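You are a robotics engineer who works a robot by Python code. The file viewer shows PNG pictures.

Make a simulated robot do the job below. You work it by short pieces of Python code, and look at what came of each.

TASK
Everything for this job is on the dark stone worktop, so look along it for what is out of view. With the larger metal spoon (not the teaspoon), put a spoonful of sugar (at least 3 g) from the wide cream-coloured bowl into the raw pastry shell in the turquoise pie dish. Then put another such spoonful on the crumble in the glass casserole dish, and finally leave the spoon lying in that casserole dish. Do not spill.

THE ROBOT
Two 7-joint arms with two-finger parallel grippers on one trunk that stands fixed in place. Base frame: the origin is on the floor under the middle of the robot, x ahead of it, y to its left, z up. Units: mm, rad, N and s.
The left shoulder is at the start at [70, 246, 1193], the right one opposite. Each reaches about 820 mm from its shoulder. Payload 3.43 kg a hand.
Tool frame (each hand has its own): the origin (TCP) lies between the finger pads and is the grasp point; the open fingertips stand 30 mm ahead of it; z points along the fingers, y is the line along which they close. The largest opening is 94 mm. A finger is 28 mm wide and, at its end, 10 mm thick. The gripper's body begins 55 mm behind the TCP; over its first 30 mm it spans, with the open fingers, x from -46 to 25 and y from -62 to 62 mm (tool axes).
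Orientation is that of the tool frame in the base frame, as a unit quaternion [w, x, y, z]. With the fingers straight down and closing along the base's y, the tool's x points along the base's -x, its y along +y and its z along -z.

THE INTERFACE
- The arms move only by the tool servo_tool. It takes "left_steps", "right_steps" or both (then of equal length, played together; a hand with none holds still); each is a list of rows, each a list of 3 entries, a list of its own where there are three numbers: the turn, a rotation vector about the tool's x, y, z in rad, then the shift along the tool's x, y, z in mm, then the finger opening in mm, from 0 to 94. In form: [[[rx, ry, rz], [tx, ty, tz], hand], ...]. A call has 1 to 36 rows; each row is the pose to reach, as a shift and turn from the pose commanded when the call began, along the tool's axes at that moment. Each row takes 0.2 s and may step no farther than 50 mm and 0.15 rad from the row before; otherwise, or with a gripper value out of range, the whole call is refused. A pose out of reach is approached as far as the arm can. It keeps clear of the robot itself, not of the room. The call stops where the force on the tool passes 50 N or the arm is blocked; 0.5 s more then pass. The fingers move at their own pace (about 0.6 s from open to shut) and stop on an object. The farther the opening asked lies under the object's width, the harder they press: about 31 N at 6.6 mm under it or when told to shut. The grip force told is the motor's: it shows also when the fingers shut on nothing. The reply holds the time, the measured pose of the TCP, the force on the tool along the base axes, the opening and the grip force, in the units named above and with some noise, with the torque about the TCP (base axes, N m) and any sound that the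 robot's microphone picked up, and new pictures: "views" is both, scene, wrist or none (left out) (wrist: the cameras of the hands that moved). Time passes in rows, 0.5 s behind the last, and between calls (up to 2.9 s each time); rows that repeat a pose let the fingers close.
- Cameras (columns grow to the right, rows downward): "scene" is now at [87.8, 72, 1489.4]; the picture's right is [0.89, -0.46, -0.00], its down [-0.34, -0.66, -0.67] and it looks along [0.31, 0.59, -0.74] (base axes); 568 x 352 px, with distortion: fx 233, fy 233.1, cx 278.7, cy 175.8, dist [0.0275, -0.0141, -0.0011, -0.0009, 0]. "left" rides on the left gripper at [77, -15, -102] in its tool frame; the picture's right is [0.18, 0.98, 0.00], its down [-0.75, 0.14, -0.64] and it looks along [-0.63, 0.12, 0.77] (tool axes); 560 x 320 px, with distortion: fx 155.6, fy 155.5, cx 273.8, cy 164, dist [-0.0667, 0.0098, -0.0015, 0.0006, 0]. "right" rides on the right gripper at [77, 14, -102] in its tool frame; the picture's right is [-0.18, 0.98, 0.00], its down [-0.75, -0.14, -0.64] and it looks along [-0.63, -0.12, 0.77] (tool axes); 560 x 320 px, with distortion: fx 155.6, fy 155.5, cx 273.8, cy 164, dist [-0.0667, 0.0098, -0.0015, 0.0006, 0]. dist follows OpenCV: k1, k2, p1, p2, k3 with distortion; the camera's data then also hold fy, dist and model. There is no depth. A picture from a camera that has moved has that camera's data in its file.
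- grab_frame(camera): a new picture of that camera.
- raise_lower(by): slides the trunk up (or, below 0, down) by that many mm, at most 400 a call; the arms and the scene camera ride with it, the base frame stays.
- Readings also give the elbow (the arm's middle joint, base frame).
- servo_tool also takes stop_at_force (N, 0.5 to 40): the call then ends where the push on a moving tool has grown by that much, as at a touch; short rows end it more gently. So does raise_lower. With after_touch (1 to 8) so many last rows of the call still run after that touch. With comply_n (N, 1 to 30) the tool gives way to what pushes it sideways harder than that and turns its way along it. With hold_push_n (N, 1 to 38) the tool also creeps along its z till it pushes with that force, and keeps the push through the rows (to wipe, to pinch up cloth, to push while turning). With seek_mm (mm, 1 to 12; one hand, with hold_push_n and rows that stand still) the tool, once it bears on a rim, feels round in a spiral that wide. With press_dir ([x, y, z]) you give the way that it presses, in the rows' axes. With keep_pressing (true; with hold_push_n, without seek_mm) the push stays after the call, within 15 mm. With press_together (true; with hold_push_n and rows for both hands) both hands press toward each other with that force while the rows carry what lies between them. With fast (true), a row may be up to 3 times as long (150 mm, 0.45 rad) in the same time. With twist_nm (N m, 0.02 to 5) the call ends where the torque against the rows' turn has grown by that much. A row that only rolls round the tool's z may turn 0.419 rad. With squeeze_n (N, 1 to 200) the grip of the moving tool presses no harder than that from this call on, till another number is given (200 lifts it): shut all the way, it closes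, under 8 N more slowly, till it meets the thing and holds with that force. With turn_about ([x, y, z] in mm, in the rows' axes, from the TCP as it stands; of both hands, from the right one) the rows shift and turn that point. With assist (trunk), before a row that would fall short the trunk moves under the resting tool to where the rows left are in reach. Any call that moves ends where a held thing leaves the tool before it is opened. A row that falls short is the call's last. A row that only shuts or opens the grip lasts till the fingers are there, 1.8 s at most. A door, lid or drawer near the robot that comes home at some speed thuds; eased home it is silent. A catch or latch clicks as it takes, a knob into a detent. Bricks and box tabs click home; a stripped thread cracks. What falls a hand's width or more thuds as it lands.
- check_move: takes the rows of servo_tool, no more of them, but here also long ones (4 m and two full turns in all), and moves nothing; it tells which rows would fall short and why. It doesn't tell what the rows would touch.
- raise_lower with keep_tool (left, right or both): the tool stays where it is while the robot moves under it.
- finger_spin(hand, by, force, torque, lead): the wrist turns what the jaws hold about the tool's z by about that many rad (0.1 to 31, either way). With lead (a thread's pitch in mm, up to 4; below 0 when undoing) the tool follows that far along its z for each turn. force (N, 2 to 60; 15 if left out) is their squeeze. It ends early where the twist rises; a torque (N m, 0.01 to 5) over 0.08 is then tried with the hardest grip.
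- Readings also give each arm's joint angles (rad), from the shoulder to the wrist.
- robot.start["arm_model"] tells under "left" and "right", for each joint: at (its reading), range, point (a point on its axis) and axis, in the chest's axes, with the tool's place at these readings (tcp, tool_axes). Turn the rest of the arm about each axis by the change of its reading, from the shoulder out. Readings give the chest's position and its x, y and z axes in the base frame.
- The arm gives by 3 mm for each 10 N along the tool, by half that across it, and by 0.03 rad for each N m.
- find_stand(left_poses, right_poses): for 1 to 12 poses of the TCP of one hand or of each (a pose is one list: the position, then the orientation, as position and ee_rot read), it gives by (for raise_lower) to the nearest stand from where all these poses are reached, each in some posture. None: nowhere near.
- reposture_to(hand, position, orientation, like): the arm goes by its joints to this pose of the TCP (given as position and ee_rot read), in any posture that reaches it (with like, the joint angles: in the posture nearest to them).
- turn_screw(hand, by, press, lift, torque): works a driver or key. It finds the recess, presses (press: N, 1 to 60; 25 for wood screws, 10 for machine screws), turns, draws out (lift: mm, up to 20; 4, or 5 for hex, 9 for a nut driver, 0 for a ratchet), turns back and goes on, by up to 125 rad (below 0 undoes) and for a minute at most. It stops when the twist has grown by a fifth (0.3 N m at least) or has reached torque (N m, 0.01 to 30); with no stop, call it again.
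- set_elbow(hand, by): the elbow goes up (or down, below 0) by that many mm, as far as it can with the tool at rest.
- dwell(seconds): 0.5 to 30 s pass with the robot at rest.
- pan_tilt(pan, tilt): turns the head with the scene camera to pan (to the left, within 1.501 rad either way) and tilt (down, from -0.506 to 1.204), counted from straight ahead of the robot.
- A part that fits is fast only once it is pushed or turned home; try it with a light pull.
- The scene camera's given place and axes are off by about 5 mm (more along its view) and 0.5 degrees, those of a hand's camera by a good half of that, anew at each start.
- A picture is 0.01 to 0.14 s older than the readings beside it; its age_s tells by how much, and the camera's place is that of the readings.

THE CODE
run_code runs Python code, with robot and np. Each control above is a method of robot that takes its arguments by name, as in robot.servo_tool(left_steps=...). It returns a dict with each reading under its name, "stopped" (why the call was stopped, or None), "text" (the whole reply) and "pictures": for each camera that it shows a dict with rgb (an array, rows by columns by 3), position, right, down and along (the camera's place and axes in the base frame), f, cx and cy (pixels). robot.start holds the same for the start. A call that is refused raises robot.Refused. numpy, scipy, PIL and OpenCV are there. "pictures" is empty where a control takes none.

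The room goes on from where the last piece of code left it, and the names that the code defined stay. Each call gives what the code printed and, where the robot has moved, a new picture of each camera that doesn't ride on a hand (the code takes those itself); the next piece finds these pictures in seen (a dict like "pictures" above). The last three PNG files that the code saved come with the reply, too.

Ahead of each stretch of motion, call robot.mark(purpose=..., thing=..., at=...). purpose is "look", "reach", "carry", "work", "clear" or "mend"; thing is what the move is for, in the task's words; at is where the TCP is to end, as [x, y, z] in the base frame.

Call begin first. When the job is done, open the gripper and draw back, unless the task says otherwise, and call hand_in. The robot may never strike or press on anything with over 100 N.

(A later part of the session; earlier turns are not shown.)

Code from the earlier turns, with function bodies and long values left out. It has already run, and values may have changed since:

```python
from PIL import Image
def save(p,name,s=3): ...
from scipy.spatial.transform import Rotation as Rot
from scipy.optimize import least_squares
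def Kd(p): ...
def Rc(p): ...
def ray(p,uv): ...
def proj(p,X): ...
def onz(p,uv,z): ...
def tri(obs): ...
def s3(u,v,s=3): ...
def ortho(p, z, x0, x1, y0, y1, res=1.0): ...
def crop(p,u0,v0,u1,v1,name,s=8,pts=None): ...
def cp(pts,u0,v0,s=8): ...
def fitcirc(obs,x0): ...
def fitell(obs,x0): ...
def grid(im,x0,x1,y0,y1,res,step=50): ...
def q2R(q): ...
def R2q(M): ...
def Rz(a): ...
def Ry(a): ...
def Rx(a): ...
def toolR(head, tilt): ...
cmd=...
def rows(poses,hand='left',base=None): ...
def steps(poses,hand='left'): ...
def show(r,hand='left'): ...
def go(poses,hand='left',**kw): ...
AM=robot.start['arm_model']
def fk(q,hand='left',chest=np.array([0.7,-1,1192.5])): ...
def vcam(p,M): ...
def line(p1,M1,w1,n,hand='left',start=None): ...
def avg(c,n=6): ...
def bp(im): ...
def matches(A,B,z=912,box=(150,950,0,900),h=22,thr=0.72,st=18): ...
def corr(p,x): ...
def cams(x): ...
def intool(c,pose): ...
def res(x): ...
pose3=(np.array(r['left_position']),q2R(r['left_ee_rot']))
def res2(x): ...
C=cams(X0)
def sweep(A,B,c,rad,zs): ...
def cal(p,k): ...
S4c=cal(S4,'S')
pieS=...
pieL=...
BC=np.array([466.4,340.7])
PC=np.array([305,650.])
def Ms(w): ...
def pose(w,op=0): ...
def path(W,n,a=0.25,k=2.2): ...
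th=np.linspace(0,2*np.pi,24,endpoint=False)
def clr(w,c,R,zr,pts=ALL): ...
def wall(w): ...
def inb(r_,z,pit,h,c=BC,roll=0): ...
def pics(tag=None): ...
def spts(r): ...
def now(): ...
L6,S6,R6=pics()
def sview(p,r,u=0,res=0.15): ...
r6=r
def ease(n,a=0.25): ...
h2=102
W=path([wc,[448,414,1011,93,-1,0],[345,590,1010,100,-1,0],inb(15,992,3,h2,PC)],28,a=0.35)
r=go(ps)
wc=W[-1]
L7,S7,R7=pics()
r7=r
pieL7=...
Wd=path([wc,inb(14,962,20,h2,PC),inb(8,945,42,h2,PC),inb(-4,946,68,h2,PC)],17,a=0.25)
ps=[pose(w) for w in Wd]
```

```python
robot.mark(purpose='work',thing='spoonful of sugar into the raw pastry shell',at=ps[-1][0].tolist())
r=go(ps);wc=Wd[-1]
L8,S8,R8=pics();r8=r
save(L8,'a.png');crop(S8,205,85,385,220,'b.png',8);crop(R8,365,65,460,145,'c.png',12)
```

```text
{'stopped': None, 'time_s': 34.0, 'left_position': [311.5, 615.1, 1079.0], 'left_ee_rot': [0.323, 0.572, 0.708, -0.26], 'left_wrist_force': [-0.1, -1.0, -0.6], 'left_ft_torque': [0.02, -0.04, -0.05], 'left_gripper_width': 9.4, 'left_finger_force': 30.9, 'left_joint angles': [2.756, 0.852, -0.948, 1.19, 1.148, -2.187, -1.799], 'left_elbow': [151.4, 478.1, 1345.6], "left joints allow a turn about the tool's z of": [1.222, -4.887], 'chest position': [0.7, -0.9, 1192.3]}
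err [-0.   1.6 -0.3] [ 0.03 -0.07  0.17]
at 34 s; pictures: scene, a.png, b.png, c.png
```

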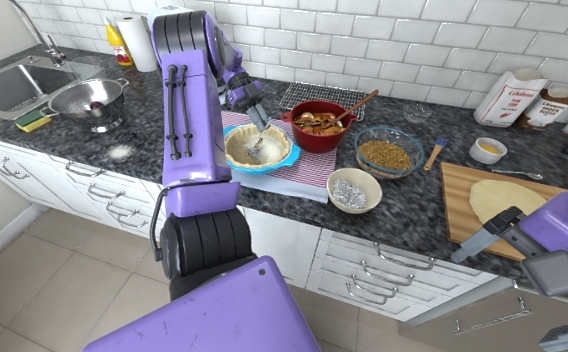

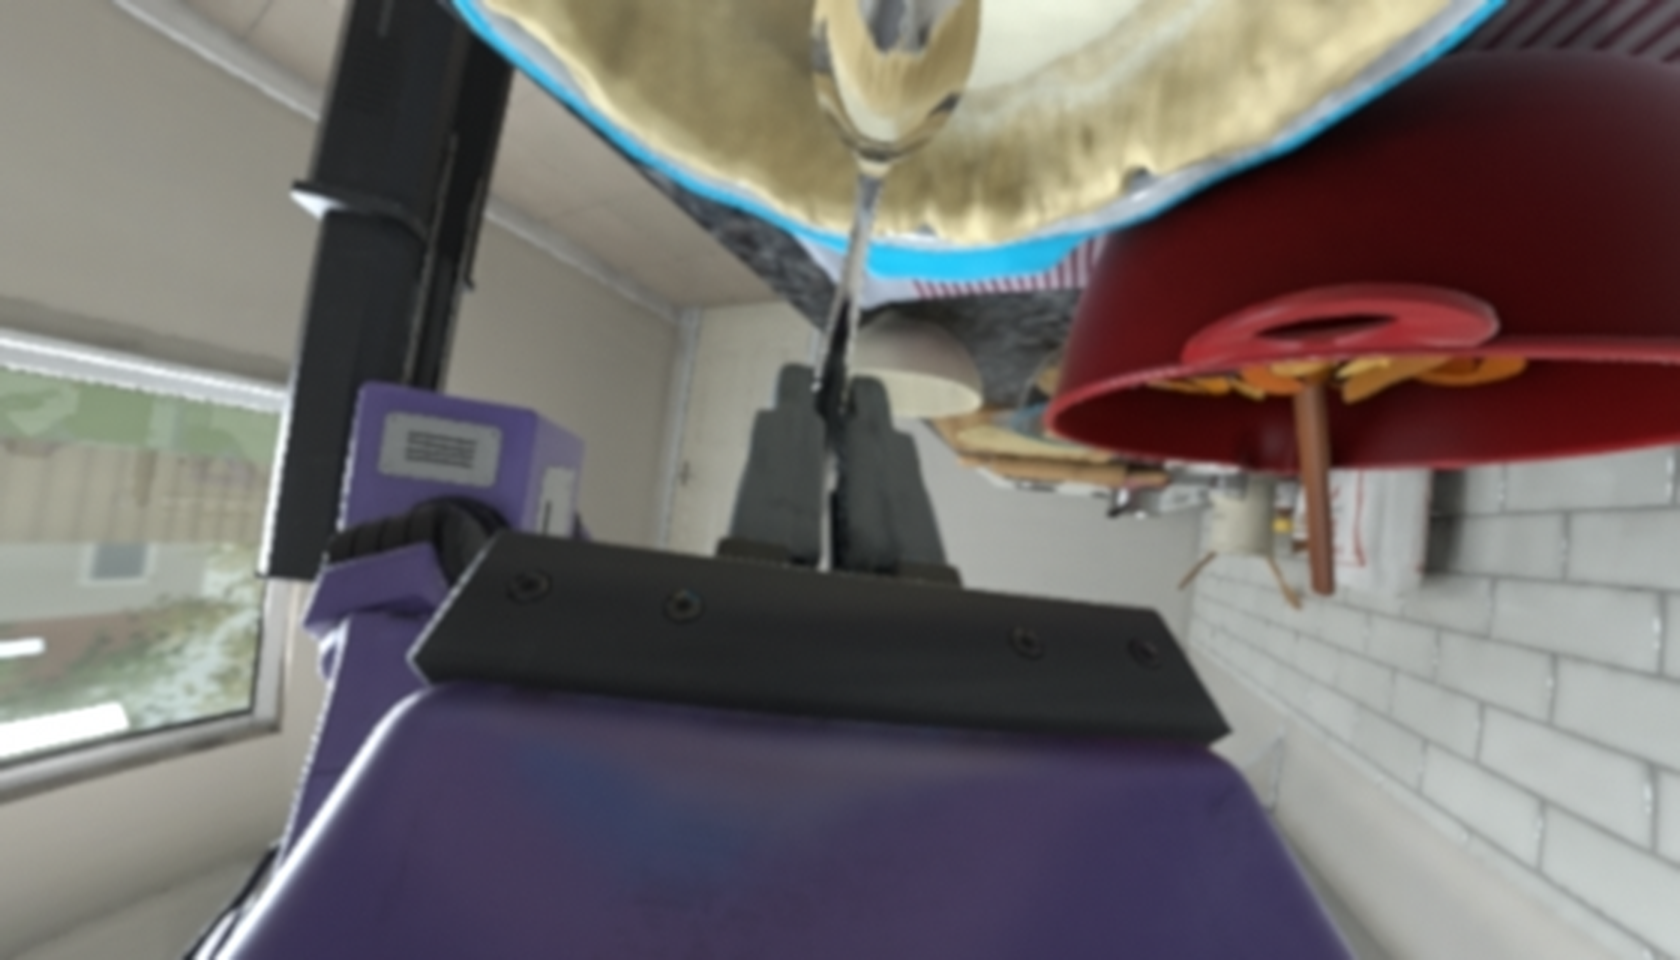

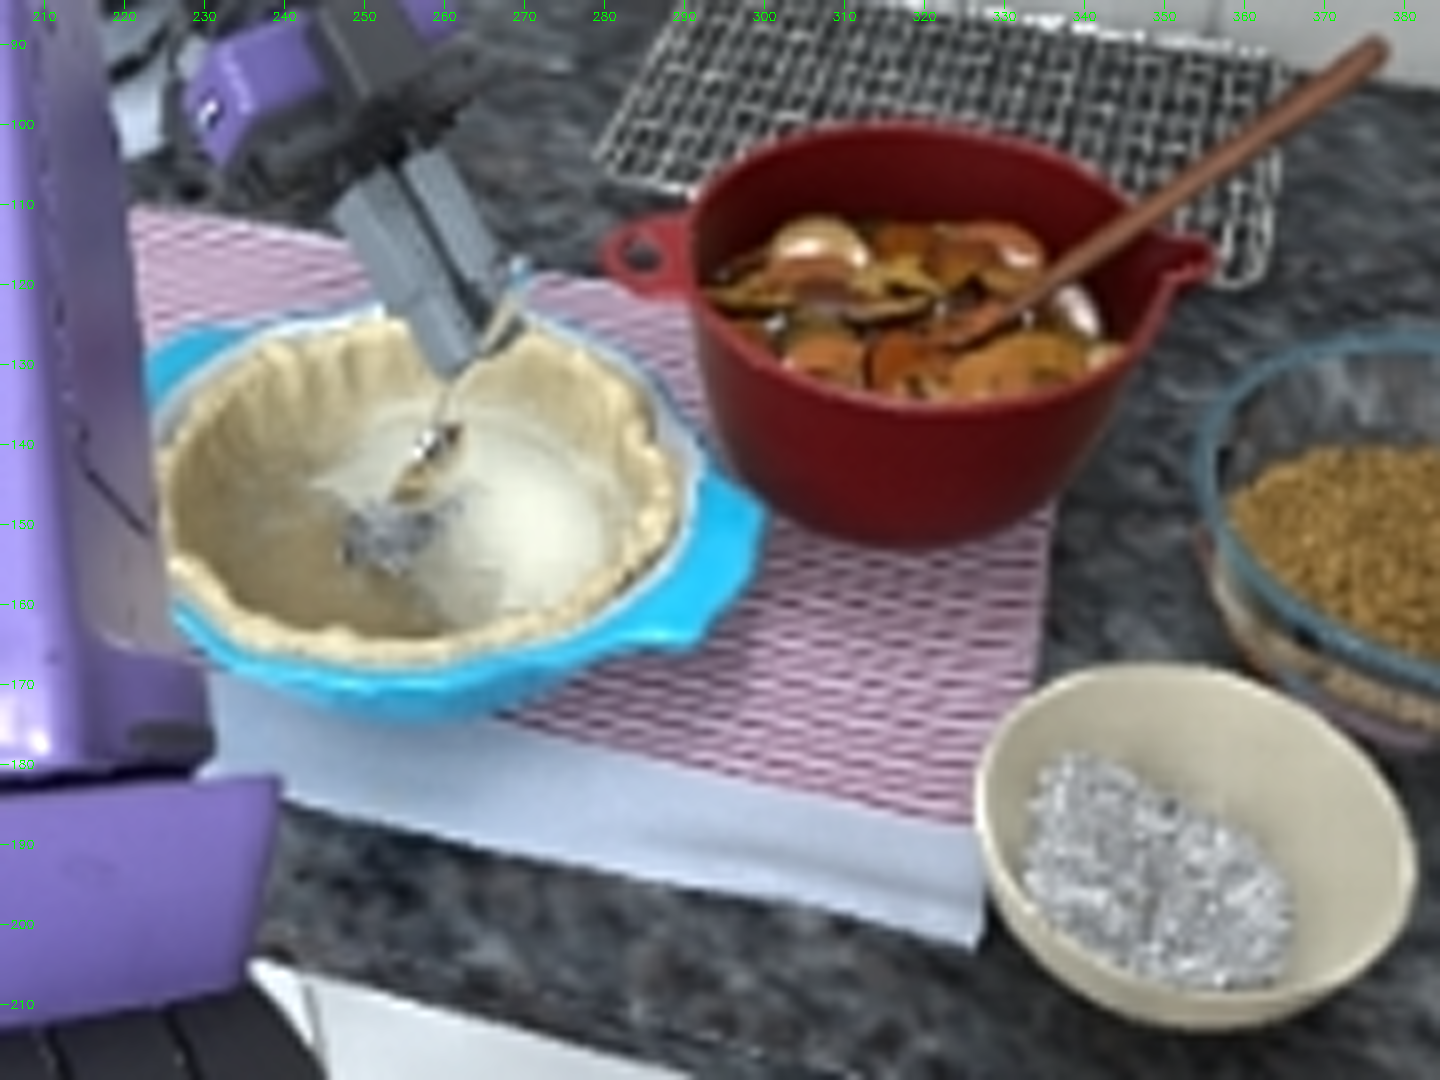

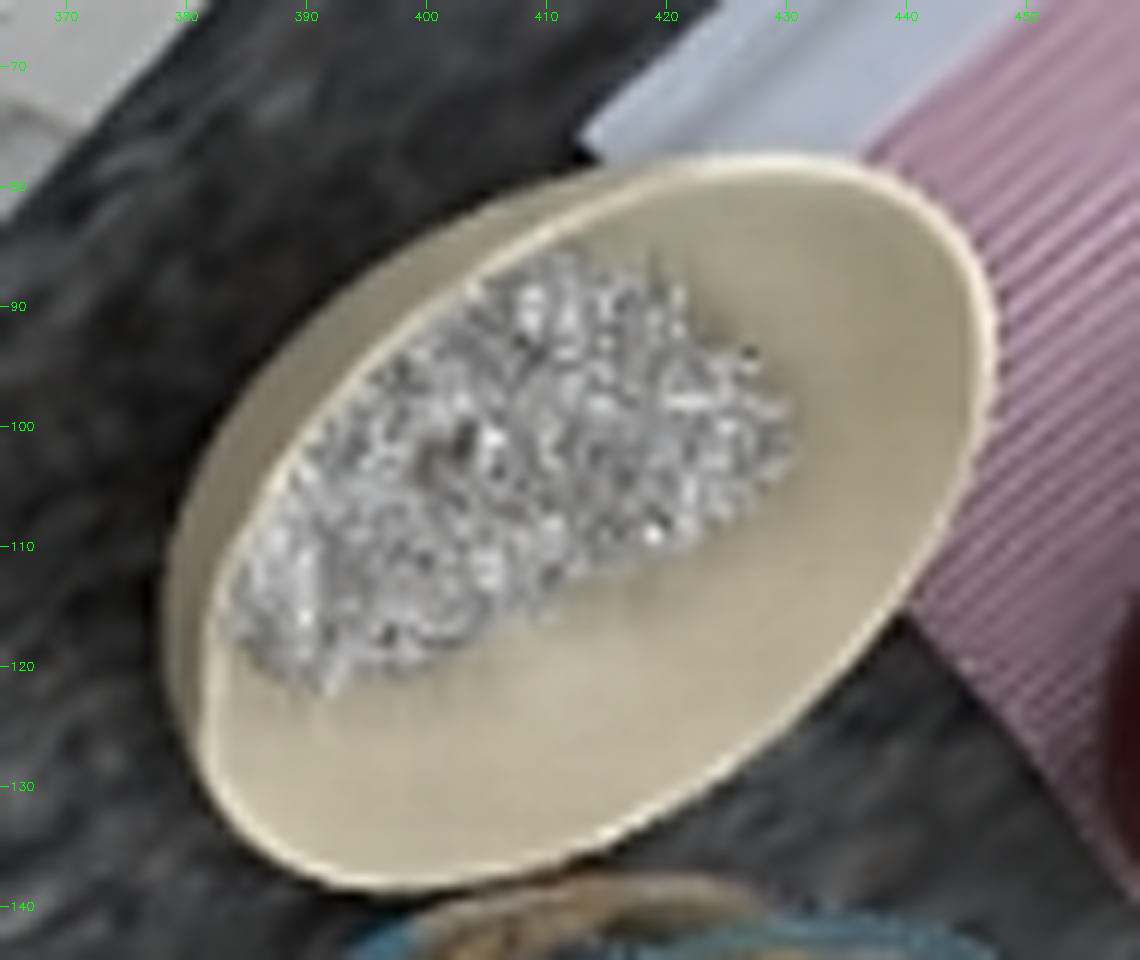

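```python
S8=cal(avg('scene',8),'S');R8=cal(avg('right',8),'R')
box=(240,370,600,730)
Image.fromarray(np.hstack([grid(ortho(p,924,*box,res=0.2),*box,0.2,20) for p in (S4c,S8)])).save('a.png')
box=(400,530,285,415)
Image.fromarray(np.hstack([grid(ortho(p,935,*box,res=0.2),*box,0.2,20) for p in (S8,R8)])).save('b.png')
def onsph(p,uv,Rr=68.5):
    v=ray(p,uv);o=p['position']-np.array([*BC,982]);b=v@o;t=-b+np.sqrt(b*b-o@o+Rr*Rr);return o+v*t[:,None]+[0,0,982]
print(onsph(R8,cp([(560,248),(660,270),(690,330),(755,350),(792,430),(770,490),(690,548),(590,580),(490,635),(400,675),(320,690),(240,640)],365,65,12)).round())
print(onsph(S8,cp([(1025,850),(1035,790),(1070,755),(1120,770),(1180,800),(1240,840),(1285,880),(1295,920),(1280,970)],205,85,8)).round())
print(onsph(R8,cp([(445,455),(440,455)],365,65,12)).round())
```

```text
[[-47.   9. 933.]
 [-41.  30. 936.]
 [-27.  42. 935.]
 [-24.  51. 943.]
 [ -9.  60. 949.]
 [  4.  60. 949.]
 [ 18.  53. 943.]
 [ 27.  41. 934.]
 [ 39.  24. 931.]
 [ 46.   5. 931.]
 [ 46. -14. 933.]
 [ 30. -36. 932.]]
[[-34.  38. 937.]
 [-19.  55. 946.]
 [  0.  60. 950.]
 [ 19.  51. 940.]
 [ 35.  32. 933.]
 [ 44.   8. 930.]
 [ 45. -16. 933.]
 [ 36. -31. 933.]
 [ 15. -46. 934.]]
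[[  1.  12. 915.]
 [  1.  11. 914.]]
at 34 s; pictures: a.png, b.png
```

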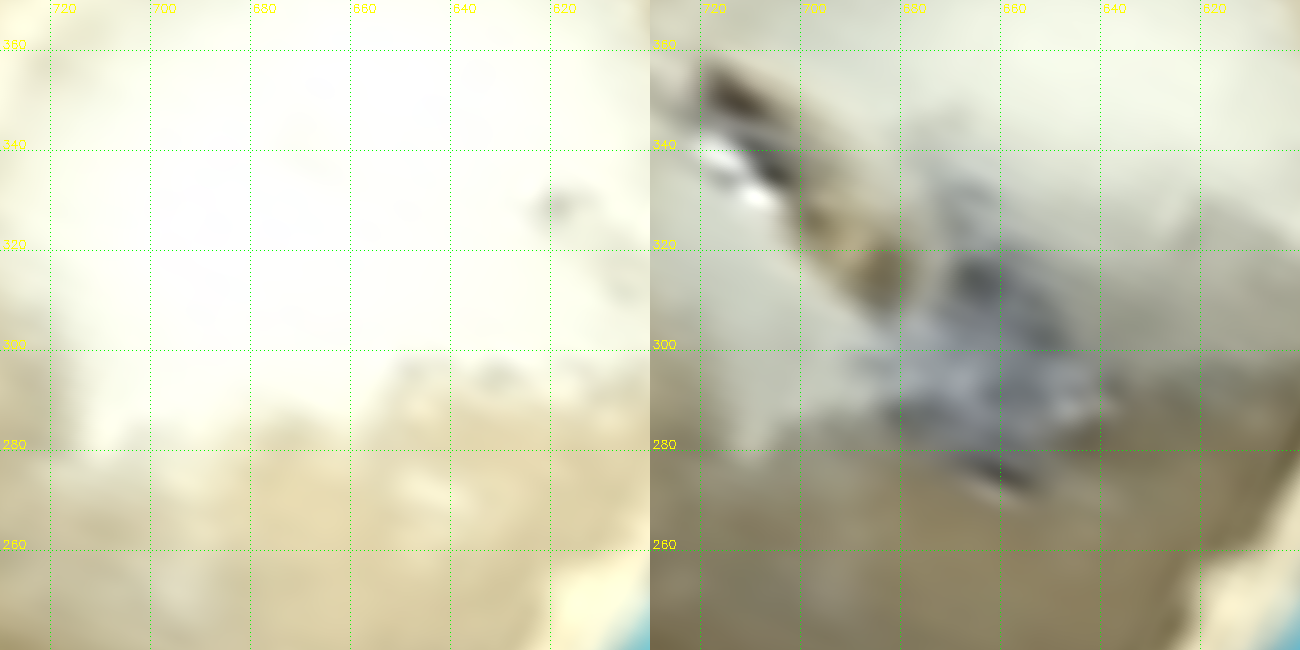

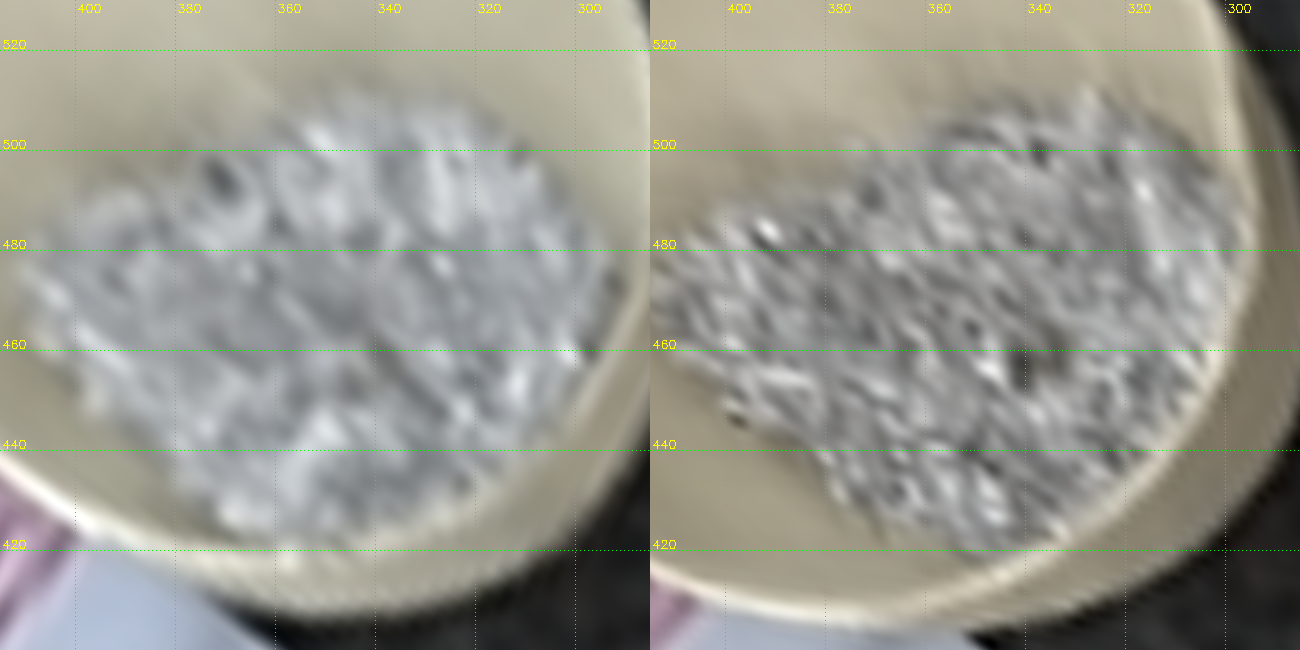

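```python
TIP=np.array([137.3,-1.5,-19.1])
wc=np.r_[cmd['left'][0]+Ms(wc)@TIP,wc[3:]]
wm=[352,628,1022,72,3,0]
Wb=path([wc,[312,645,985,97,48,0],wm],14);psb=[pose(w) for w in Wb]
print([(s_,round(clr(w,PC,108,970)),round(clr(w,np.array([435,690]),30,1030))) for w,s_ in zip(Wb,steps(psb))])
CLc=intool(C['L3'],pose3)
def vc(p,M):
    c=dict(CLc);c['position']=p+M@CLc['position']
    for k in('right','down','along'): c[k]=M@CLc[k]
    return c
print(proj(vc(*pose(wm)[:2]),np.array([[298+25*np.cos(t),663+25*np.sin(t),925] for t in th[::4]])).round())
SC2=[(-27,995,52),(-28,950,55),(-26,932,55),(-14,919,50.5),(2,916,45),(19,917.6,39),(35,924.5,32.3),(48,935,25.5),(58.5,950,18),(60,971,9.3),(45,999,0)]
for h3 in(25,35,45):
    Wc=path([wm,[410,480,1030,55,15,0],inb(*SC2[0],h3)],6)
    W3=path([inb(*q,h3) for q in SC2],16,a=0.12,k=1.2)
    print(h3,robot.check_move(left_steps=rows(psb[1::2]+[pose(w) for w in Wc]+[pose(w) for w in W3]))['text'])
W3=path([inb(*q,35) for q in SC2],36,a=0.12,k=1.2)
print([(round(clr(w,BC,73.5,975)-2,1).item(),round(float(wall(w)),1)) for w in W3])
```

```text
[((1.8, 0.011), 78, 101), ((7.0, 0.042), 78, 100), ((12.9, 0.082), 77, 97), ((14.8, 0.104), 76, 94), ((13.6, 0.108), 75, 92), ((13.0, 0.111), 74, 90), ((12.8, 0.115), 72, 88), ((12.7, 0.12), 70, 86), ((12.6, 0.124), 68, 83), ((12.8, 0.129), 65, 80), ((13.2, 0.132), 61, 76), ((11.4, 0.11), 57, 74), ((6.3, 0.059), 54, 72), ((1.6, 0.015), 53, 72)]
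[[262. -14.]
 [248. -37.]
 [226. -33.]
 [220.  -7.]
 [234.  13.]
 [254.  10.]]
25 left hand would fall short: row 10, 11, 29 (row 10: the arm would meet the robot's body; short by 20.0 mm and 0.087 rad; another posture of the arm reaches the last pose; with assist the robot looks for a place from which the rows are in reach)
35 left hand would fall short: row 10, 11 (row 10: the arm would meet the robot's body; short by 21.0 mm and 0.07 rad; another posture of the arm reaches the last pose; with assist the robot looks for a place from which the rows are in reach)
45 left hand would fall short: row 10, 11 (row 10: the arm would meet the robot's body; short by 22.0 mm and 0.07 rad; another posture of the arm reaches the last pose; with assist the robot looks for a place from which the rows are in reach)
[(35.4, 99.0), (33.6, 99.0), (30.3, 99.0), (25.8, 99.0), (21.2, 30.9), (17.2, 19.3), (13.6, 13.3), (10.8, 9.4), (8.7, 7.7), (8.5, 7.0), (8.5, 6.5), (6.5, 5.6), (5.2, 4.7), (5.3, 4.9), (5.0, 4.7), (5.0, 4.4), (5.3, 4.1), (5.2, 3.5), (4.9, 3.0), (5.1, 3.2), (5.2, 3.2), (5.0, 3.2), (4.5, 3.3), (4.6, 3.2), (3.6, 2.9), (3.3, 3.6), (3.2, 5.7), (3.4, 7.6), (4.1, 9.1), (5.1, 10.5), (6.8, 22.0), (8.9, 34.4), (10.9, 99.0), (12.6, 99.0), (13.6, 99.0), (13.8, 99.0)]
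at 34 s; pictures: scene
```

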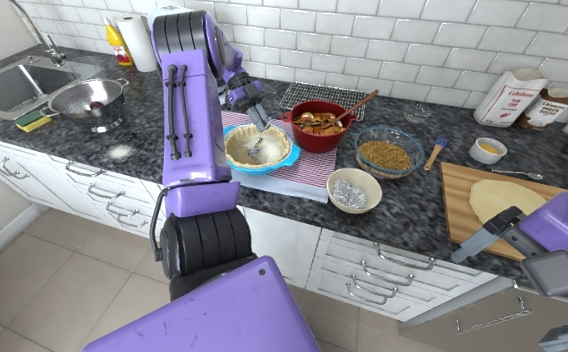

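```python
wm=[350,648,1040,80,-1,0]
print(proj(vc(*pose(wm)[:2]),np.array([[298+25*np.cos(t),663+25*np.sin(t),925] for t in th[::4]])).round().tolist())
Wb=path([wc,[312,648,990,98,46,0],wm],15);psb=[pose(w) for w in Wb]
print([(s_,round(clr(w,np.array([435,690]),30,1030))) for w,s_ in zip(Wb,steps(psb))])
for h3 in(38,45):
    Wc=path([wm,[395,510,1035,76,28,0],[425,400,1025,60,46,0],inb(*SC2[0],h3)],12)
    W3=path([inb(*q,h3) for q in SC2],16,a=0.12,k=1.2)
    print(h3,robot.check_move(left_steps=rows(psb[::2]+[pose(w) for w in Wc]+[pose(w) for w in W3]))['text'])
print([round(clr(w,np.array([521,601]),99,1035)) for w in Wc])
```

```text
[[266.0, 17.0], [257.0, -3.0], [237.0, -3.0], [228.0, 17.0], [239.0, 36.0], [257.0, 36.0]]
[((1.5, 0.009), 101), ((5.9, 0.036), 100), ((11.1, 0.072), 97), ((13.6, 0.096), 94), ((12.8, 0.101), 91), ((11.9, 0.105), 89), ((11.3, 0.108), 86), ((10.7, 0.111), 83), ((10.2, 0.114), 79), ((9.9, 0.118), 75), ((10.0, 0.121), 71), ((10.3, 0.122), 67), ((8.5, 0.095), 63), ((4.6, 0.049), 61), ((1.2, 0.013), 61)]
38 every row is in reach
45 every row is in reach
[57, 50, 42, 42, 50, 66, 89, 116, 144, 171, 187, 191]
at 34 s; pictures: scene
```

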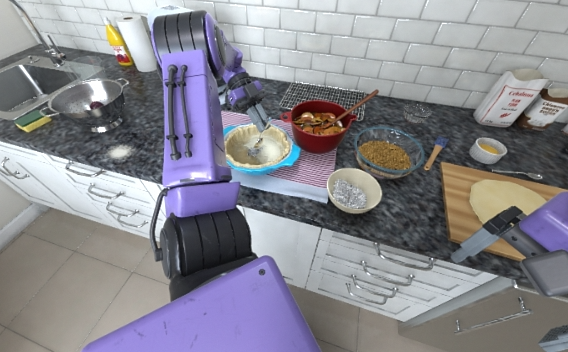

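```python
h3=40
robot.mark(purpose='carry',thing='larger metal spoon back to the sugar bowl',at=pose(inb(*SC2[0],h3))[0].tolist())
r=go(psb);wc=Wb[-1]
L9,S9,R9=pics();r9=r
save(L9,'a.png')
box=(240,370,600,730)
Image.fromarray(grid(ortho(L9,925,*box,res=0.12),*box,0.12,20)).save('b.png')
```

```text
{'stopped': None, 'time_s': 37.5, 'left_position': [324.4, 513.6, 1055.5], 'left_ee_rot': [-0.109, 0.755, 0.633, 0.131], 'left_wrist_force': [-0.1, 0.6, -0.5], 'left_ft_torque': [-0.04, 0.01, -0.03], 'left_gripper_width': 9.4, 'left_finger_force': 31.1, 'left_joint angles': [2.686, -0.218, -0.857, 2.269, 0.721, -0.574, -2.78], 'left_elbow': [213.7, 204.4, 1443.5], "left joints allow a turn about the tool's z of": [0.873, -0.698], 'chest position': [0.6, -0.8, 1192.3]}
err [-0.2  0.9 -1.2] [-0.38 -0.01 -0.06]
at 38 s; pictures: scene, a.png, b.png
```

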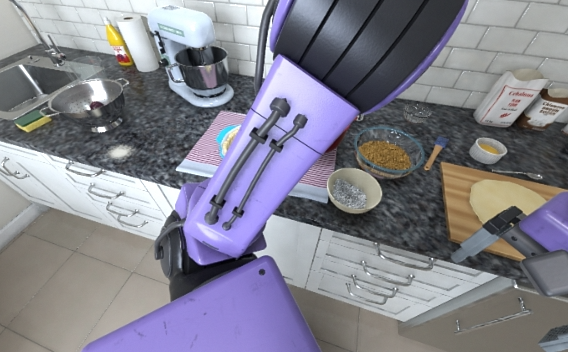

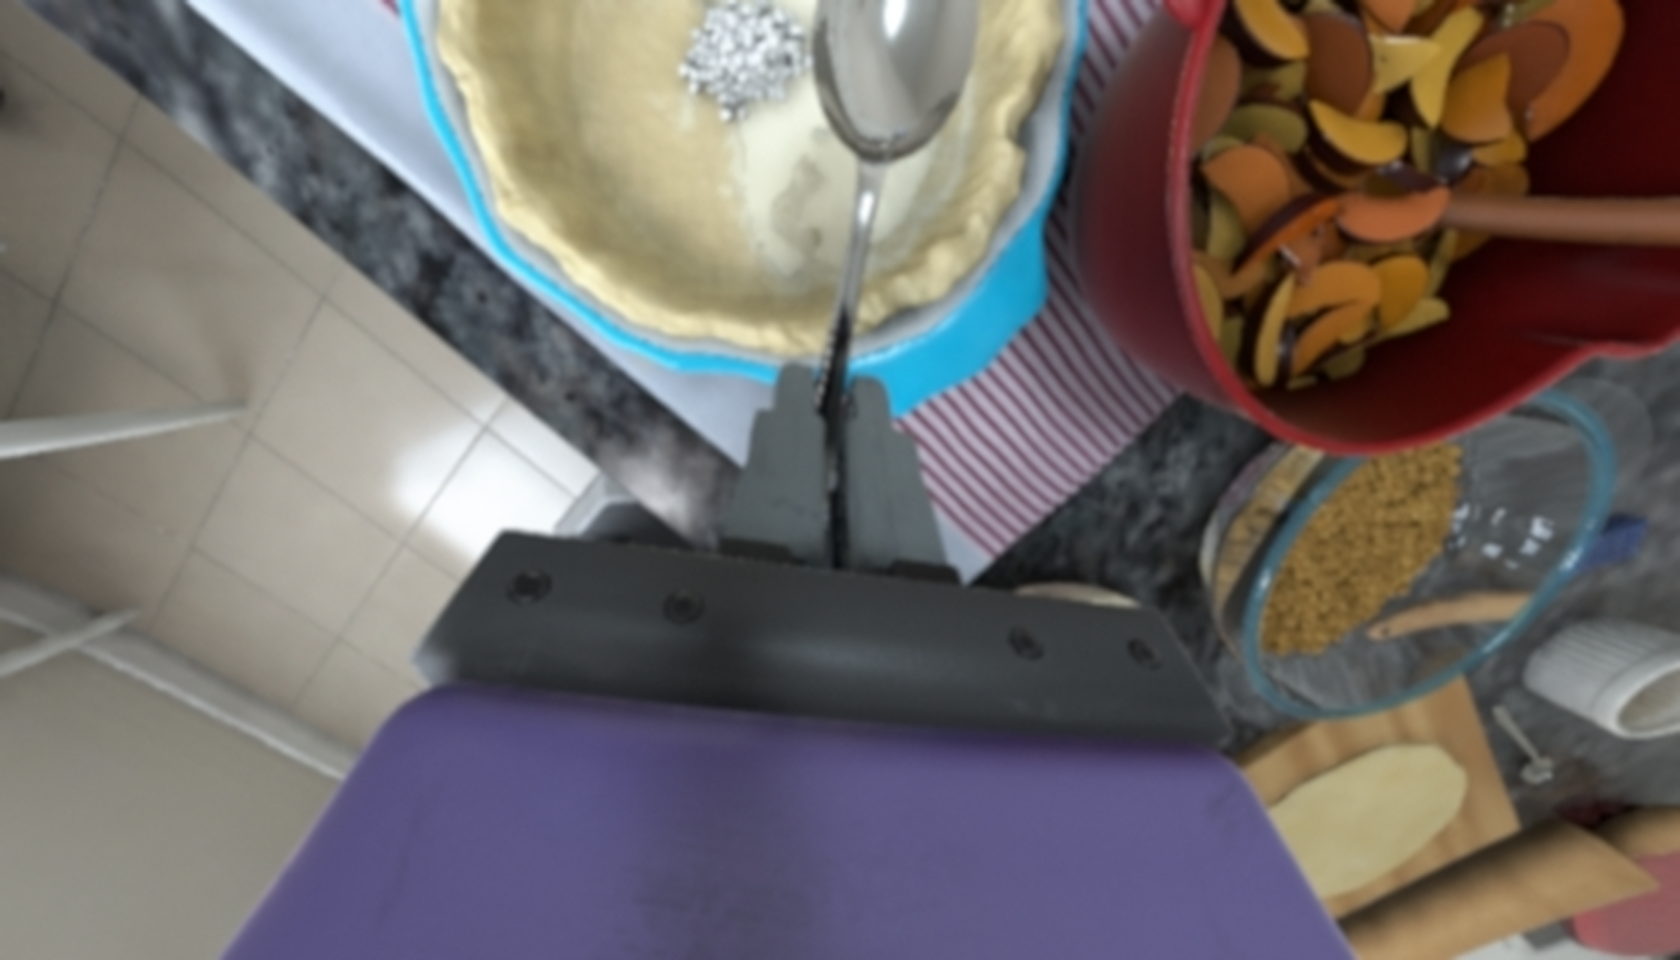

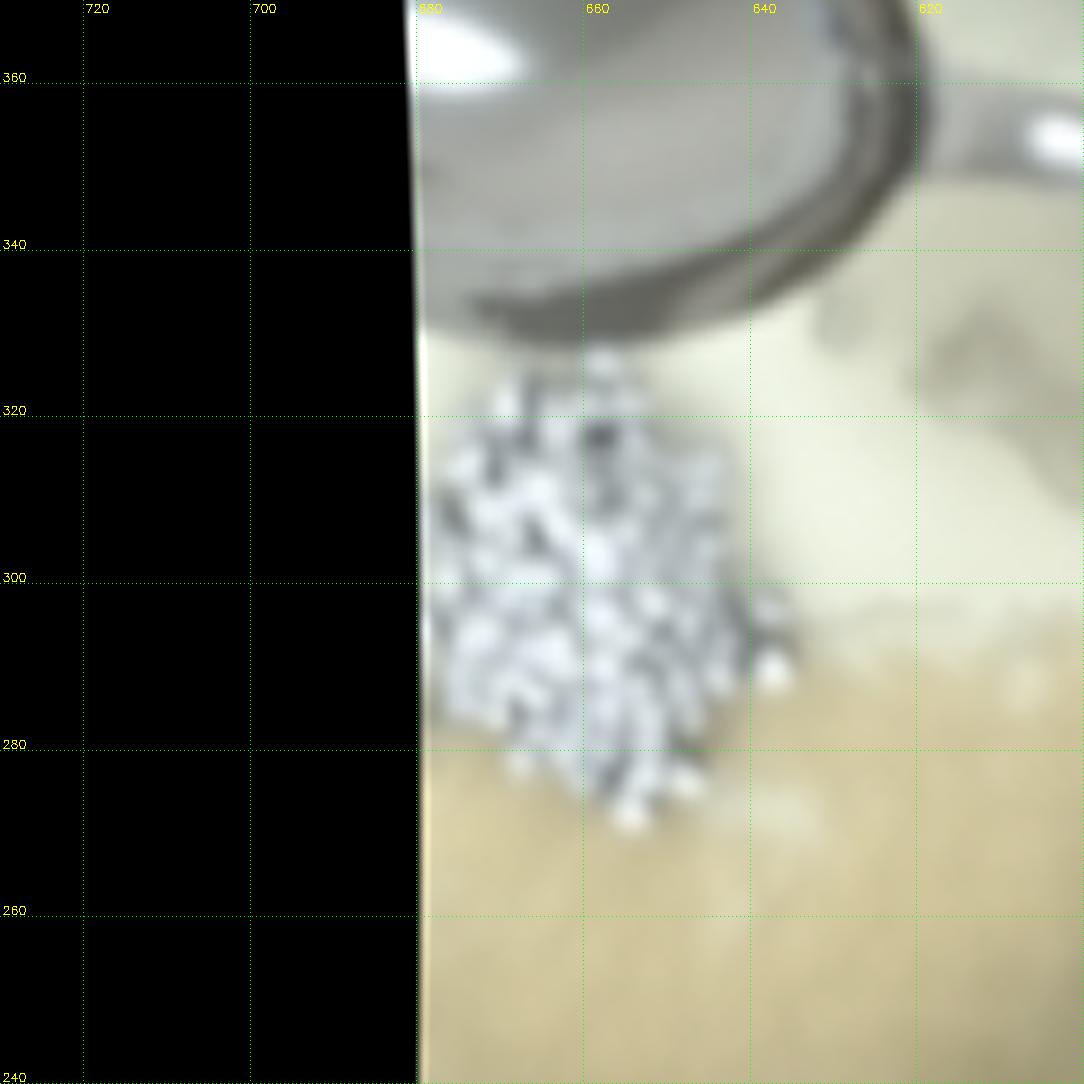

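```python
def ik(p,M,q0,ey=None):
    lo,hi=np.array(AM['left']['range']).T
    def f(q):
        P_,Q,pts=fk(q);o=list(P_-p)+list(Rot.from_matrix(Q@M.T).as_rotvec()*200)+list((q-q0)*0.5)
        if ey is not None:o.append((pts[3][1]-ey)*0.1)
        return o
    s=least_squares(f,np.clip(q0,lo+.02,hi-.02),bounds=(lo+.01,hi-.01));return s.x,np.linalg.norm(s.fun[:6])
for h3 in(40,50):
    Wc=path([wc,[388,515,1036,78,26,0],[422,400,1025,62,45,0],inb(*SC2[0],h3)],14)
    W3=path([inb(*q,h3) for q in SC2],14,a=0.12,k=1.2)
    W4=path([W3[-1],[660,425,1002,72,0,0]],4)
    W5=path([W4[-1],[650,420,948,80,55,-50]],4)
    al=[pose(w) for w in np.vstack([Wc,W3,W4,W5])]
    print(h3,robot.check_move(left_steps=rows(al))['text'])
    q=np.array(r['left_joint angles'])
    for i,(p,M,_) in enumerate(al):
        q,e=ik(p,M,q)
        if i%3==2: print(i,q.round(2),round(e,1),fk(q)[2][3].round())
```

```text
40 every row is in reach
2 [ 2.75 -0.26 -0.83  2.22  0.75 -0.86 -2.62] 0.0 [ 199.  191. 1448.]
5 [ 2.85 -0.22 -0.71  2.09  0.87 -1.33 -2.34] 0.0 [ 175.  200. 1460.]
8 [ 2.87 -0.1  -0.55  1.98  0.96 -1.65 -2.24] 0.0 [ 172.  231. 1465.]
11 [ 2.78 -0.06 -0.36  1.88  0.95 -1.79 -2.32] 0.0 [ 199.  238. 1454.]
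14 [ 2.74 -0.06 -0.33  1.86  0.94 -1.8  -2.36] 0.0 [ 210.  238. 1448.]
17 [ 2.59 -0.02 -0.33  1.84  0.92 -1.7  -2.45] 0.0 [ 246.  249. 1425.]
20 [ 2.6  -0.14 -0.35  1.96  0.85 -1.3  -2.68] 0.0 [ 243.  214. 1425.]
23 [ 2.71 -0.31 -0.31  2.16  0.85 -0.85 -2.88] 0.0 [ 214.  166. 1433.]
26 [ 2.92 -0.39 -0.1   2.41  0.71 -0.41 -2.87] 0.0 [ 159.  137. 1448.]
29 [ 2.63 -0.39 -0.19  1.96  0.45 -0.63 -2.18] 0.0 [ 227.  140. 1414.]
32 [ 2.35 -0.2  -0.3   1.42  0.58 -0.94 -1.83] 0.0 [ 294.  196. 1373.]
35 [ 2.57  0.61 -0.08  1.65  0.95 -0.54 -2.25] 0.0 [ 222.  414. 1375.]
50 left hand would fall short: row 27 (row 27: the arm would meet the robot's body; short by 10.0 mm and 0.07 rad; another posture of the arm reaches the last pose; with assist the robot looks for a place from which the rows are in reach)
2 [ 2.74 -0.26 -0.83  2.22  0.75 -0.85 -2.62] 0.0 [ 199.  191. 1448.]
5 [ 2.85 -0.22 -0.71  2.1   0.86 -1.32 -2.35] 0.0 [ 175.  200. 1460.]
8 [ 2.87 -0.1  -0.56  1.98  0.95 -1.65 -2.25] 0.0 [ 171.  230. 1465.]
11 [ 2.78 -0.06 -0.37  1.89  1.01 -1.76 -2.23] 0.0 [ 199.  237. 1454.]
14 [ 2.74 -0.06 -0.33  1.87  1.02 -1.76 -2.24] 0.0 [ 210.  238. 1448.]
17 [ 2.6  -0.02 -0.33  1.85  1.   -1.66 -2.35] 0.0 [ 245.  249. 1426.]
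20 [ 2.59 -0.17 -0.36  1.96  0.95 -1.3  -2.56] 0.0 [ 245.  207. 1423.]
23 [ 2.68 -0.38 -0.32  2.13  0.95 -0.91 -2.72] 0.0 [ 218.  147. 1424.]
26 [ 2.9  -0.39 -0.05  2.34  0.49 -0.46 -2.41] 0.0 [ 165.  136. 1445.]
29 [ 2.61 -0.39 -0.18  1.91  0.41 -0.68 -2.02] 0.0 [ 233.  140. 1410.]
32 [ 2.36 -0.17 -0.27  1.42  0.53 -0.93 -1.8 ] 0.0 [ 293.  203. 1375.]
35 [ 2.58  0.65 -0.05  1.65  0.86 -0.52 -2.2 ] 0.0 [ 219.  421. 1371.]
at 38 s; pictures: scene
```

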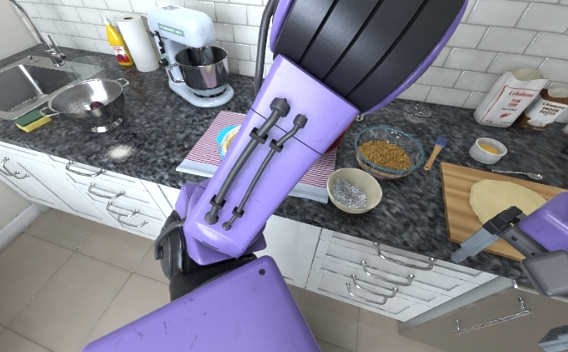

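```python
for hs in([42]*7+[43,48,60,72],[135]*11,[135]*7+[134,131,124,115]):
    h3=hs[0]
    Wc=path([wc,[388,515,1036,78+(h3-80)*.1,26,0],[422 if h3<90 else 445,400,1025,80+(h3-80)*.5,45,0],inb(*SC2[0],h3)],11)
    W3=path([inb(*q,h) for q,h in zip(SC2,hs)],19,a=0.12,k=1.2)
    W4=path([W3[-1],[660,425,1002,76,0,0]],3)
    W5=path([W4[-1],[650,420,948,80,55,-50]],3)
    al=[pose(w) for w in np.vstack([Wc,W3,W4,W5])]
    print(h3,robot.check_move(left_steps=rows(al))['text'])
    q=np.array(r['left_joint angles'])
    for i,(p,M,_) in enumerate(al):
        q,e=ik(p,M,q,240)
        if i%3==2: print(i,q.round(2),round(e,1),fk(q)[2][3].round())
```

```text
42 left hand would fall short: row 27 (row 27: the arm would meet the robot's body; short by 4.0 mm and 0.052 rad; another posture of the arm reaches the last pose; with assist the robot looks for a place from which the rows are in reach)
2 [ 2.95 -0.08 -0.69  2.2   0.41 -0.91 -2.32] 0.0 [ 147.  240. 1473.]
5 [ 2.94 -0.07 -0.58  2.04  0.79 -1.47 -2.25] 0.0 [ 153.  240. 1472.]
8 [ 2.8  -0.06 -0.39  1.9   0.96 -1.78 -2.28] 0.0 [ 193.  240. 1457.]
11 [ 2.75 -0.05 -0.32  1.86  0.94 -1.79 -2.32] 0.0 [ 208.  240. 1449.]
14 [ 2.63 -0.05 -0.35  1.84  0.98 -1.75 -2.41] 0.0 [ 238.  240. 1431.]
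17 [ 2.58 -0.05 -0.33  1.89  0.88 -1.51 -2.53] 0.0 [ 248.  240. 1423.]
20 [ 2.66 -0.04 -0.26  2.    0.66 -1.13 -2.58] 0.0 [ 230.  240. 1436.]
23 [ 2.77 -0.03 -0.16  2.14  0.35 -0.74 -2.39] 0.0 [ 203.  240. 1451.]
26 [ 2.8  -0.02  0.02  2.18 -0.2  -0.64 -1.53] 0.0 [ 196.  240. 1455.]
29 [ 2.77 -0.    0.16  2.15 -0.44 -0.78 -1.02] 0.0 [ 203.  240. 1452.]
32 [ 2.26 -0.02  0.02  1.26 -0.09 -1.14 -1.26] 0.0 [ 312.  240. 1355.]
35 [ 2.32 -0.08 -0.63  1.65  2.08 -1.27 -2.3 ] 0.0 [ 300.  240. 1372.]
135 every row is in reach
2 [ 2.95 -0.08 -0.67  2.18  0.43 -0.95 -2.24] 0.0 [ 148.  240. 1473.]
5 [ 2.86 -0.07 -0.55  1.94  0.94 -1.43 -1.87] 0.0 [ 176.  240. 1464.]
8 [ 2.79 -0.06 -0.38  1.89  1.2  -1.15 -1.49] 0.0 [ 195.  240. 1456.]
11 [ 2.78 -0.05 -0.32  1.91  1.21 -0.97 -1.44] 0.0 [ 198.  240. 1454.]
14 [ 2.71 -0.05 -0.35  1.96  1.4  -0.95 -1.65] 0.0 [ 217.  240. 1444.]
17 [ 2.62 -0.05 -0.33  1.96  1.37 -0.87 -1.69] 0.0 [ 238.  240. 1430.]
20 [ 2.59 -0.04 -0.26  1.89  0.94 -0.79 -1.34] 0.0 [ 246.  240. 1425.]
23 [ 2.55 -0.04 -0.18  1.79  0.48 -0.88 -0.86] 0.0 [ 256.  240. 1417.]
26 [ 2.46 -0.02 -0.06  1.61  0.2  -1.16 -0.43] 0.0 [ 277.  240. 1398.]
29 [ 2.37 -0.02  0.03  1.47  0.14 -1.38 -0.23] 0.0 [ 293.  240. 1380.]
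32 [ 2.26 -0.02  0.02  1.26 -0.09 -1.14 -1.26] 0.0 [ 312.  240. 1355.]
35 [ 2.32 -0.08 -0.63  1.65  2.08 -1.27 -2.3 ] 0.0 [ 300.  240. 1372.]
135 left hand would fall short: row 28 (row 28: the arm would meet the robot's body; short by 9.0 mm and 0.087 rad; another posture of the arm reaches the last pose; with assist the robot looks for a place from which the rows are in reach)
2 [ 2.95 -0.08 -0.67  2.18  0.43 -0.95 -2.24] 0.0 [ 148.  240. 1473.]
5 [ 2.86 -0.07 -0.55  1.94  0.94 -1.43 -1.87] 0.0 [ 176.  240. 1464.]
8 [ 2.79 -0.06 -0.38  1.89  1.2  -1.15 -1.49] 0.0 [ 195.  240. 1456.]
11 [ 2.78 -0.05 -0.32  1.91  1.21 -0.97 -1.44] 0.0 [ 198.  240. 1454.]
14 [ 2.71 -0.05 -0.35  1.96  1.4  -0.95 -1.65] 0.0 [ 217.  240. 1444.]
17 [ 2.62 -0.05 -0.33  1.95  1.35 -0.86 -1.68] 0.0 [ 239.  240. 1430.]
20 [ 2.59 -0.04 -0.26  1.89  0.9  -0.79 -1.31] 0.0 [ 246.  240. 1425.]
23 [ 2.55 -0.03 -0.16  1.79  0.44 -0.9  -0.86] 0.0 [ 256.  240. 1417.]
26 [ 2.51 -0.02  0.    1.71  0.08 -1.09 -0.58] 0.0 [ 264.  240. 1410.]
29 [ 2.49 -0.01  0.12  1.68 -0.08 -1.21 -0.45] 0.0 [ 269.  240. 1405.]
32 [ 2.26 -0.02  0.02  1.26 -0.09 -1.14 -1.26] 0.0 [ 312.  240. 1355.]
35 [ 2.32 -0.08 -0.63  1.65  2.08 -1.27 -2.3 ] 0.0 [ 300.  240. 1372.]
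at 38 s; pictures: scene
```

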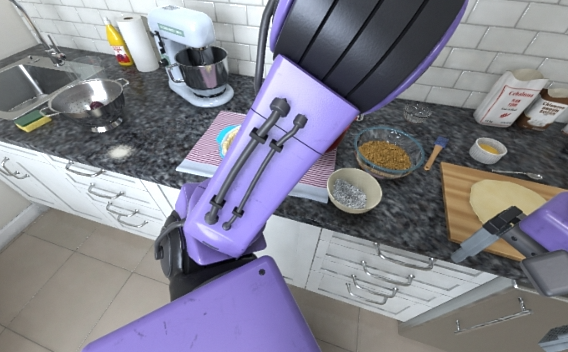

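```python
def trial(hs,dy=0,n=(6,16,10,4)):
    h3=hs[0]
    Wc=path([wc,[388,515,1036,78+(h3-80)*.1,26,0],[422 if h3<90 else 445,400,1025,80+(h3-80)*.5,45,0],inb(*SC2[0],h3)],n[0])
    W3=path([inb(*q,h) for q,h in zip(SC2,hs)],n[1],a=0.12,k=1.2)
    W4=path([W3[-1],[660,425,1002,76,0,0]],n[2])
    W5=path([W4[-1],[650,420,948,80,55,-50]],n[3])
    al=[pose(w) for w in np.vstack([Wc,W3,W4,W5])]
    kw={}
    if dy: kw['right_steps']=[[[0,0,0],[0,dy*min(1,(i+1)/5),0],94] for i in range(len(al))]
    print(hs[0],hs[-1],dy,robot.check_move(left_steps=rows(al),**kw)['text'][:150])
for h in(30,40,120,130,135,140,150): trial([h]*11)
for hs in([42]*7+[43,48,60,72],[135]*7+[134,131,124,115]):
    trial(hs,0,(11,19,3,3));trial(hs,-150,(11,19,3,3))
```

```text
30 30 0 left hand would fall short: row 26 (row 26: the arm would meet the robot's body; short by 19.0 mm and 0.07 rad; another posture of the arm reaches the
40 40 0 every row is in reach
120 120 0 left hand would fall short: row 18 (row 18: the arm would meet the robot's body; short by 1.0 mm and 0.052 rad; another posture of the arm reaches the
130 130 0 left hand would fall short: row 19 (row 19: the arm would meet the robot's body; short by 4.0 mm and 0.087 rad; another posture of the arm reaches the
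135 135 0 every row is in reach
140 140 0 every row is in reach
150 150 0 every row is in reach
42 72 0 left hand would fall short: row 27 (row 27: the arm would meet the robot's body; short by 4.0 mm and 0.052 rad; another posture of the arm reaches the
42 72 -150 left hand would fall short: row 27 (row 27: the arm would meet the robot's body; short by 4.0 mm and 0.052 rad; another posture of the arm reaches the
135 115 0 left hand would fall short: row 28 (row 28: the arm would meet the robot's body; short by 9.0 mm and 0.087 rad; another posture of the arm reaches the
135 115 -150 left hand would fall short: row 28 (row 28: the arm would meet the robot's body; short by 9.0 mm and 0.087 rad; another posture of the arm reaches the
at 38 s; pictures: scene
```

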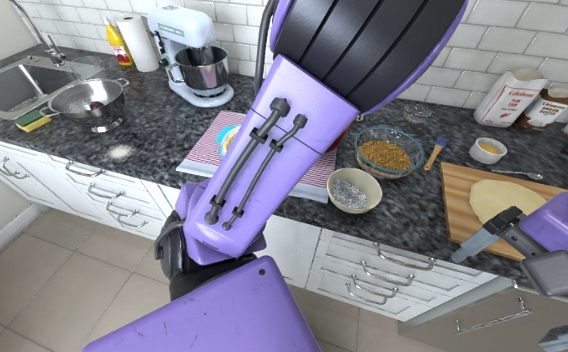

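```python
h3=140
Wc=path([wc,[384,520,1036,88,24,0],[445,400,1024,114,44,0],inb(*SC2[0],h3)],19)
ps=[pose(w) for w in Wc]
print([(s_,round(clr(w,np.array([521,601]),99,1035)),round(clr(w,BC,73.5,975))) for w,s_ in zip(Wc,steps(ps))])
t=robot.check_move(left_steps=rows(ps))['text'];print(t)
if 'every row' in t:
    robot.mark(purpose='carry',thing='larger metal spoon back to the sugar bowl',at=ps[-1][0].tolist())
    r=go(ps);wc=Wc[-1]
    L10,S10,R10=pics();r10=r
    crop(L10,0,0,560,320,'a.png',3,spts(r));crop(S10,310,130,430,240,'b.png',8,spts(r));crop(R10,350,65,475,205,'c.png',8,spts(r))
    W3=path([inb(*q,h3) for q in SC2],36,a=0.12,k=1.2)
    print(robot.check_move(left_steps=rows([pose(w) for w in W3]))['text'])
    print(now()[0]-cmd['left'][0])
```

```text
[((2.2, 0.007), 58, 123), ((7.6, 0.026), 57, 120), ((15.6, 0.052), 53, 114), ((22.7, 0.077), 50, 110), ((26.2, 0.09), 48, 107), ((25.8, 0.09), 48, 103), ((24.9, 0.087), 52, 104), ((24.2, 0.087), 58, 98), ((25.2, 0.098), 65, 82), ((25.5, 0.108), 75, 68), ((24.9, 0.114), 86, 58), ((23.6, 0.115), 99, 52), ((21.8, 0.111), 114, 50), ((20.6, 0.114), 130, 57), ((19.7, 0.119), 146, 64), ((16.3, 0.105), 160, 55), ((10.8, 0.072), 169, 45), ((5.2, 0.035), 173, 39), ((1.5, 0.01), 175, 38)]
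every row is in reach
{'stopped': None, 'time_s': 41.8, 'left_position': [540.1, 278.5, 1116.4], 'left_ee_rot': [0.266, 0.328, 0.901, -0.096], 'left_wrist_force': [0.6, 0.3, -0.7], 'left_ft_torque': [-0.03, -0.02, -0.04], 'left_gripper_width': 9.4, 'left_finger_force': 31.2, 'left_joint angles': [2.724, -0.209, -0.421, 1.902, 1.424, -1.073, -1.412], 'left_elbow': [210.2, 196.4, 1443.0], "left joints allow a turn about the tool's z of": [1.571, -4.363], 'chest position': [0.6, -0.9, 1192.3]}
err [0.8 1.  1.4] [0.15 0.05 0.02]
every row is in reach
[2.01451014 0.57765846 1.57877882]
at 42 s; pictures: scene, a.png, b.png, c.png
```

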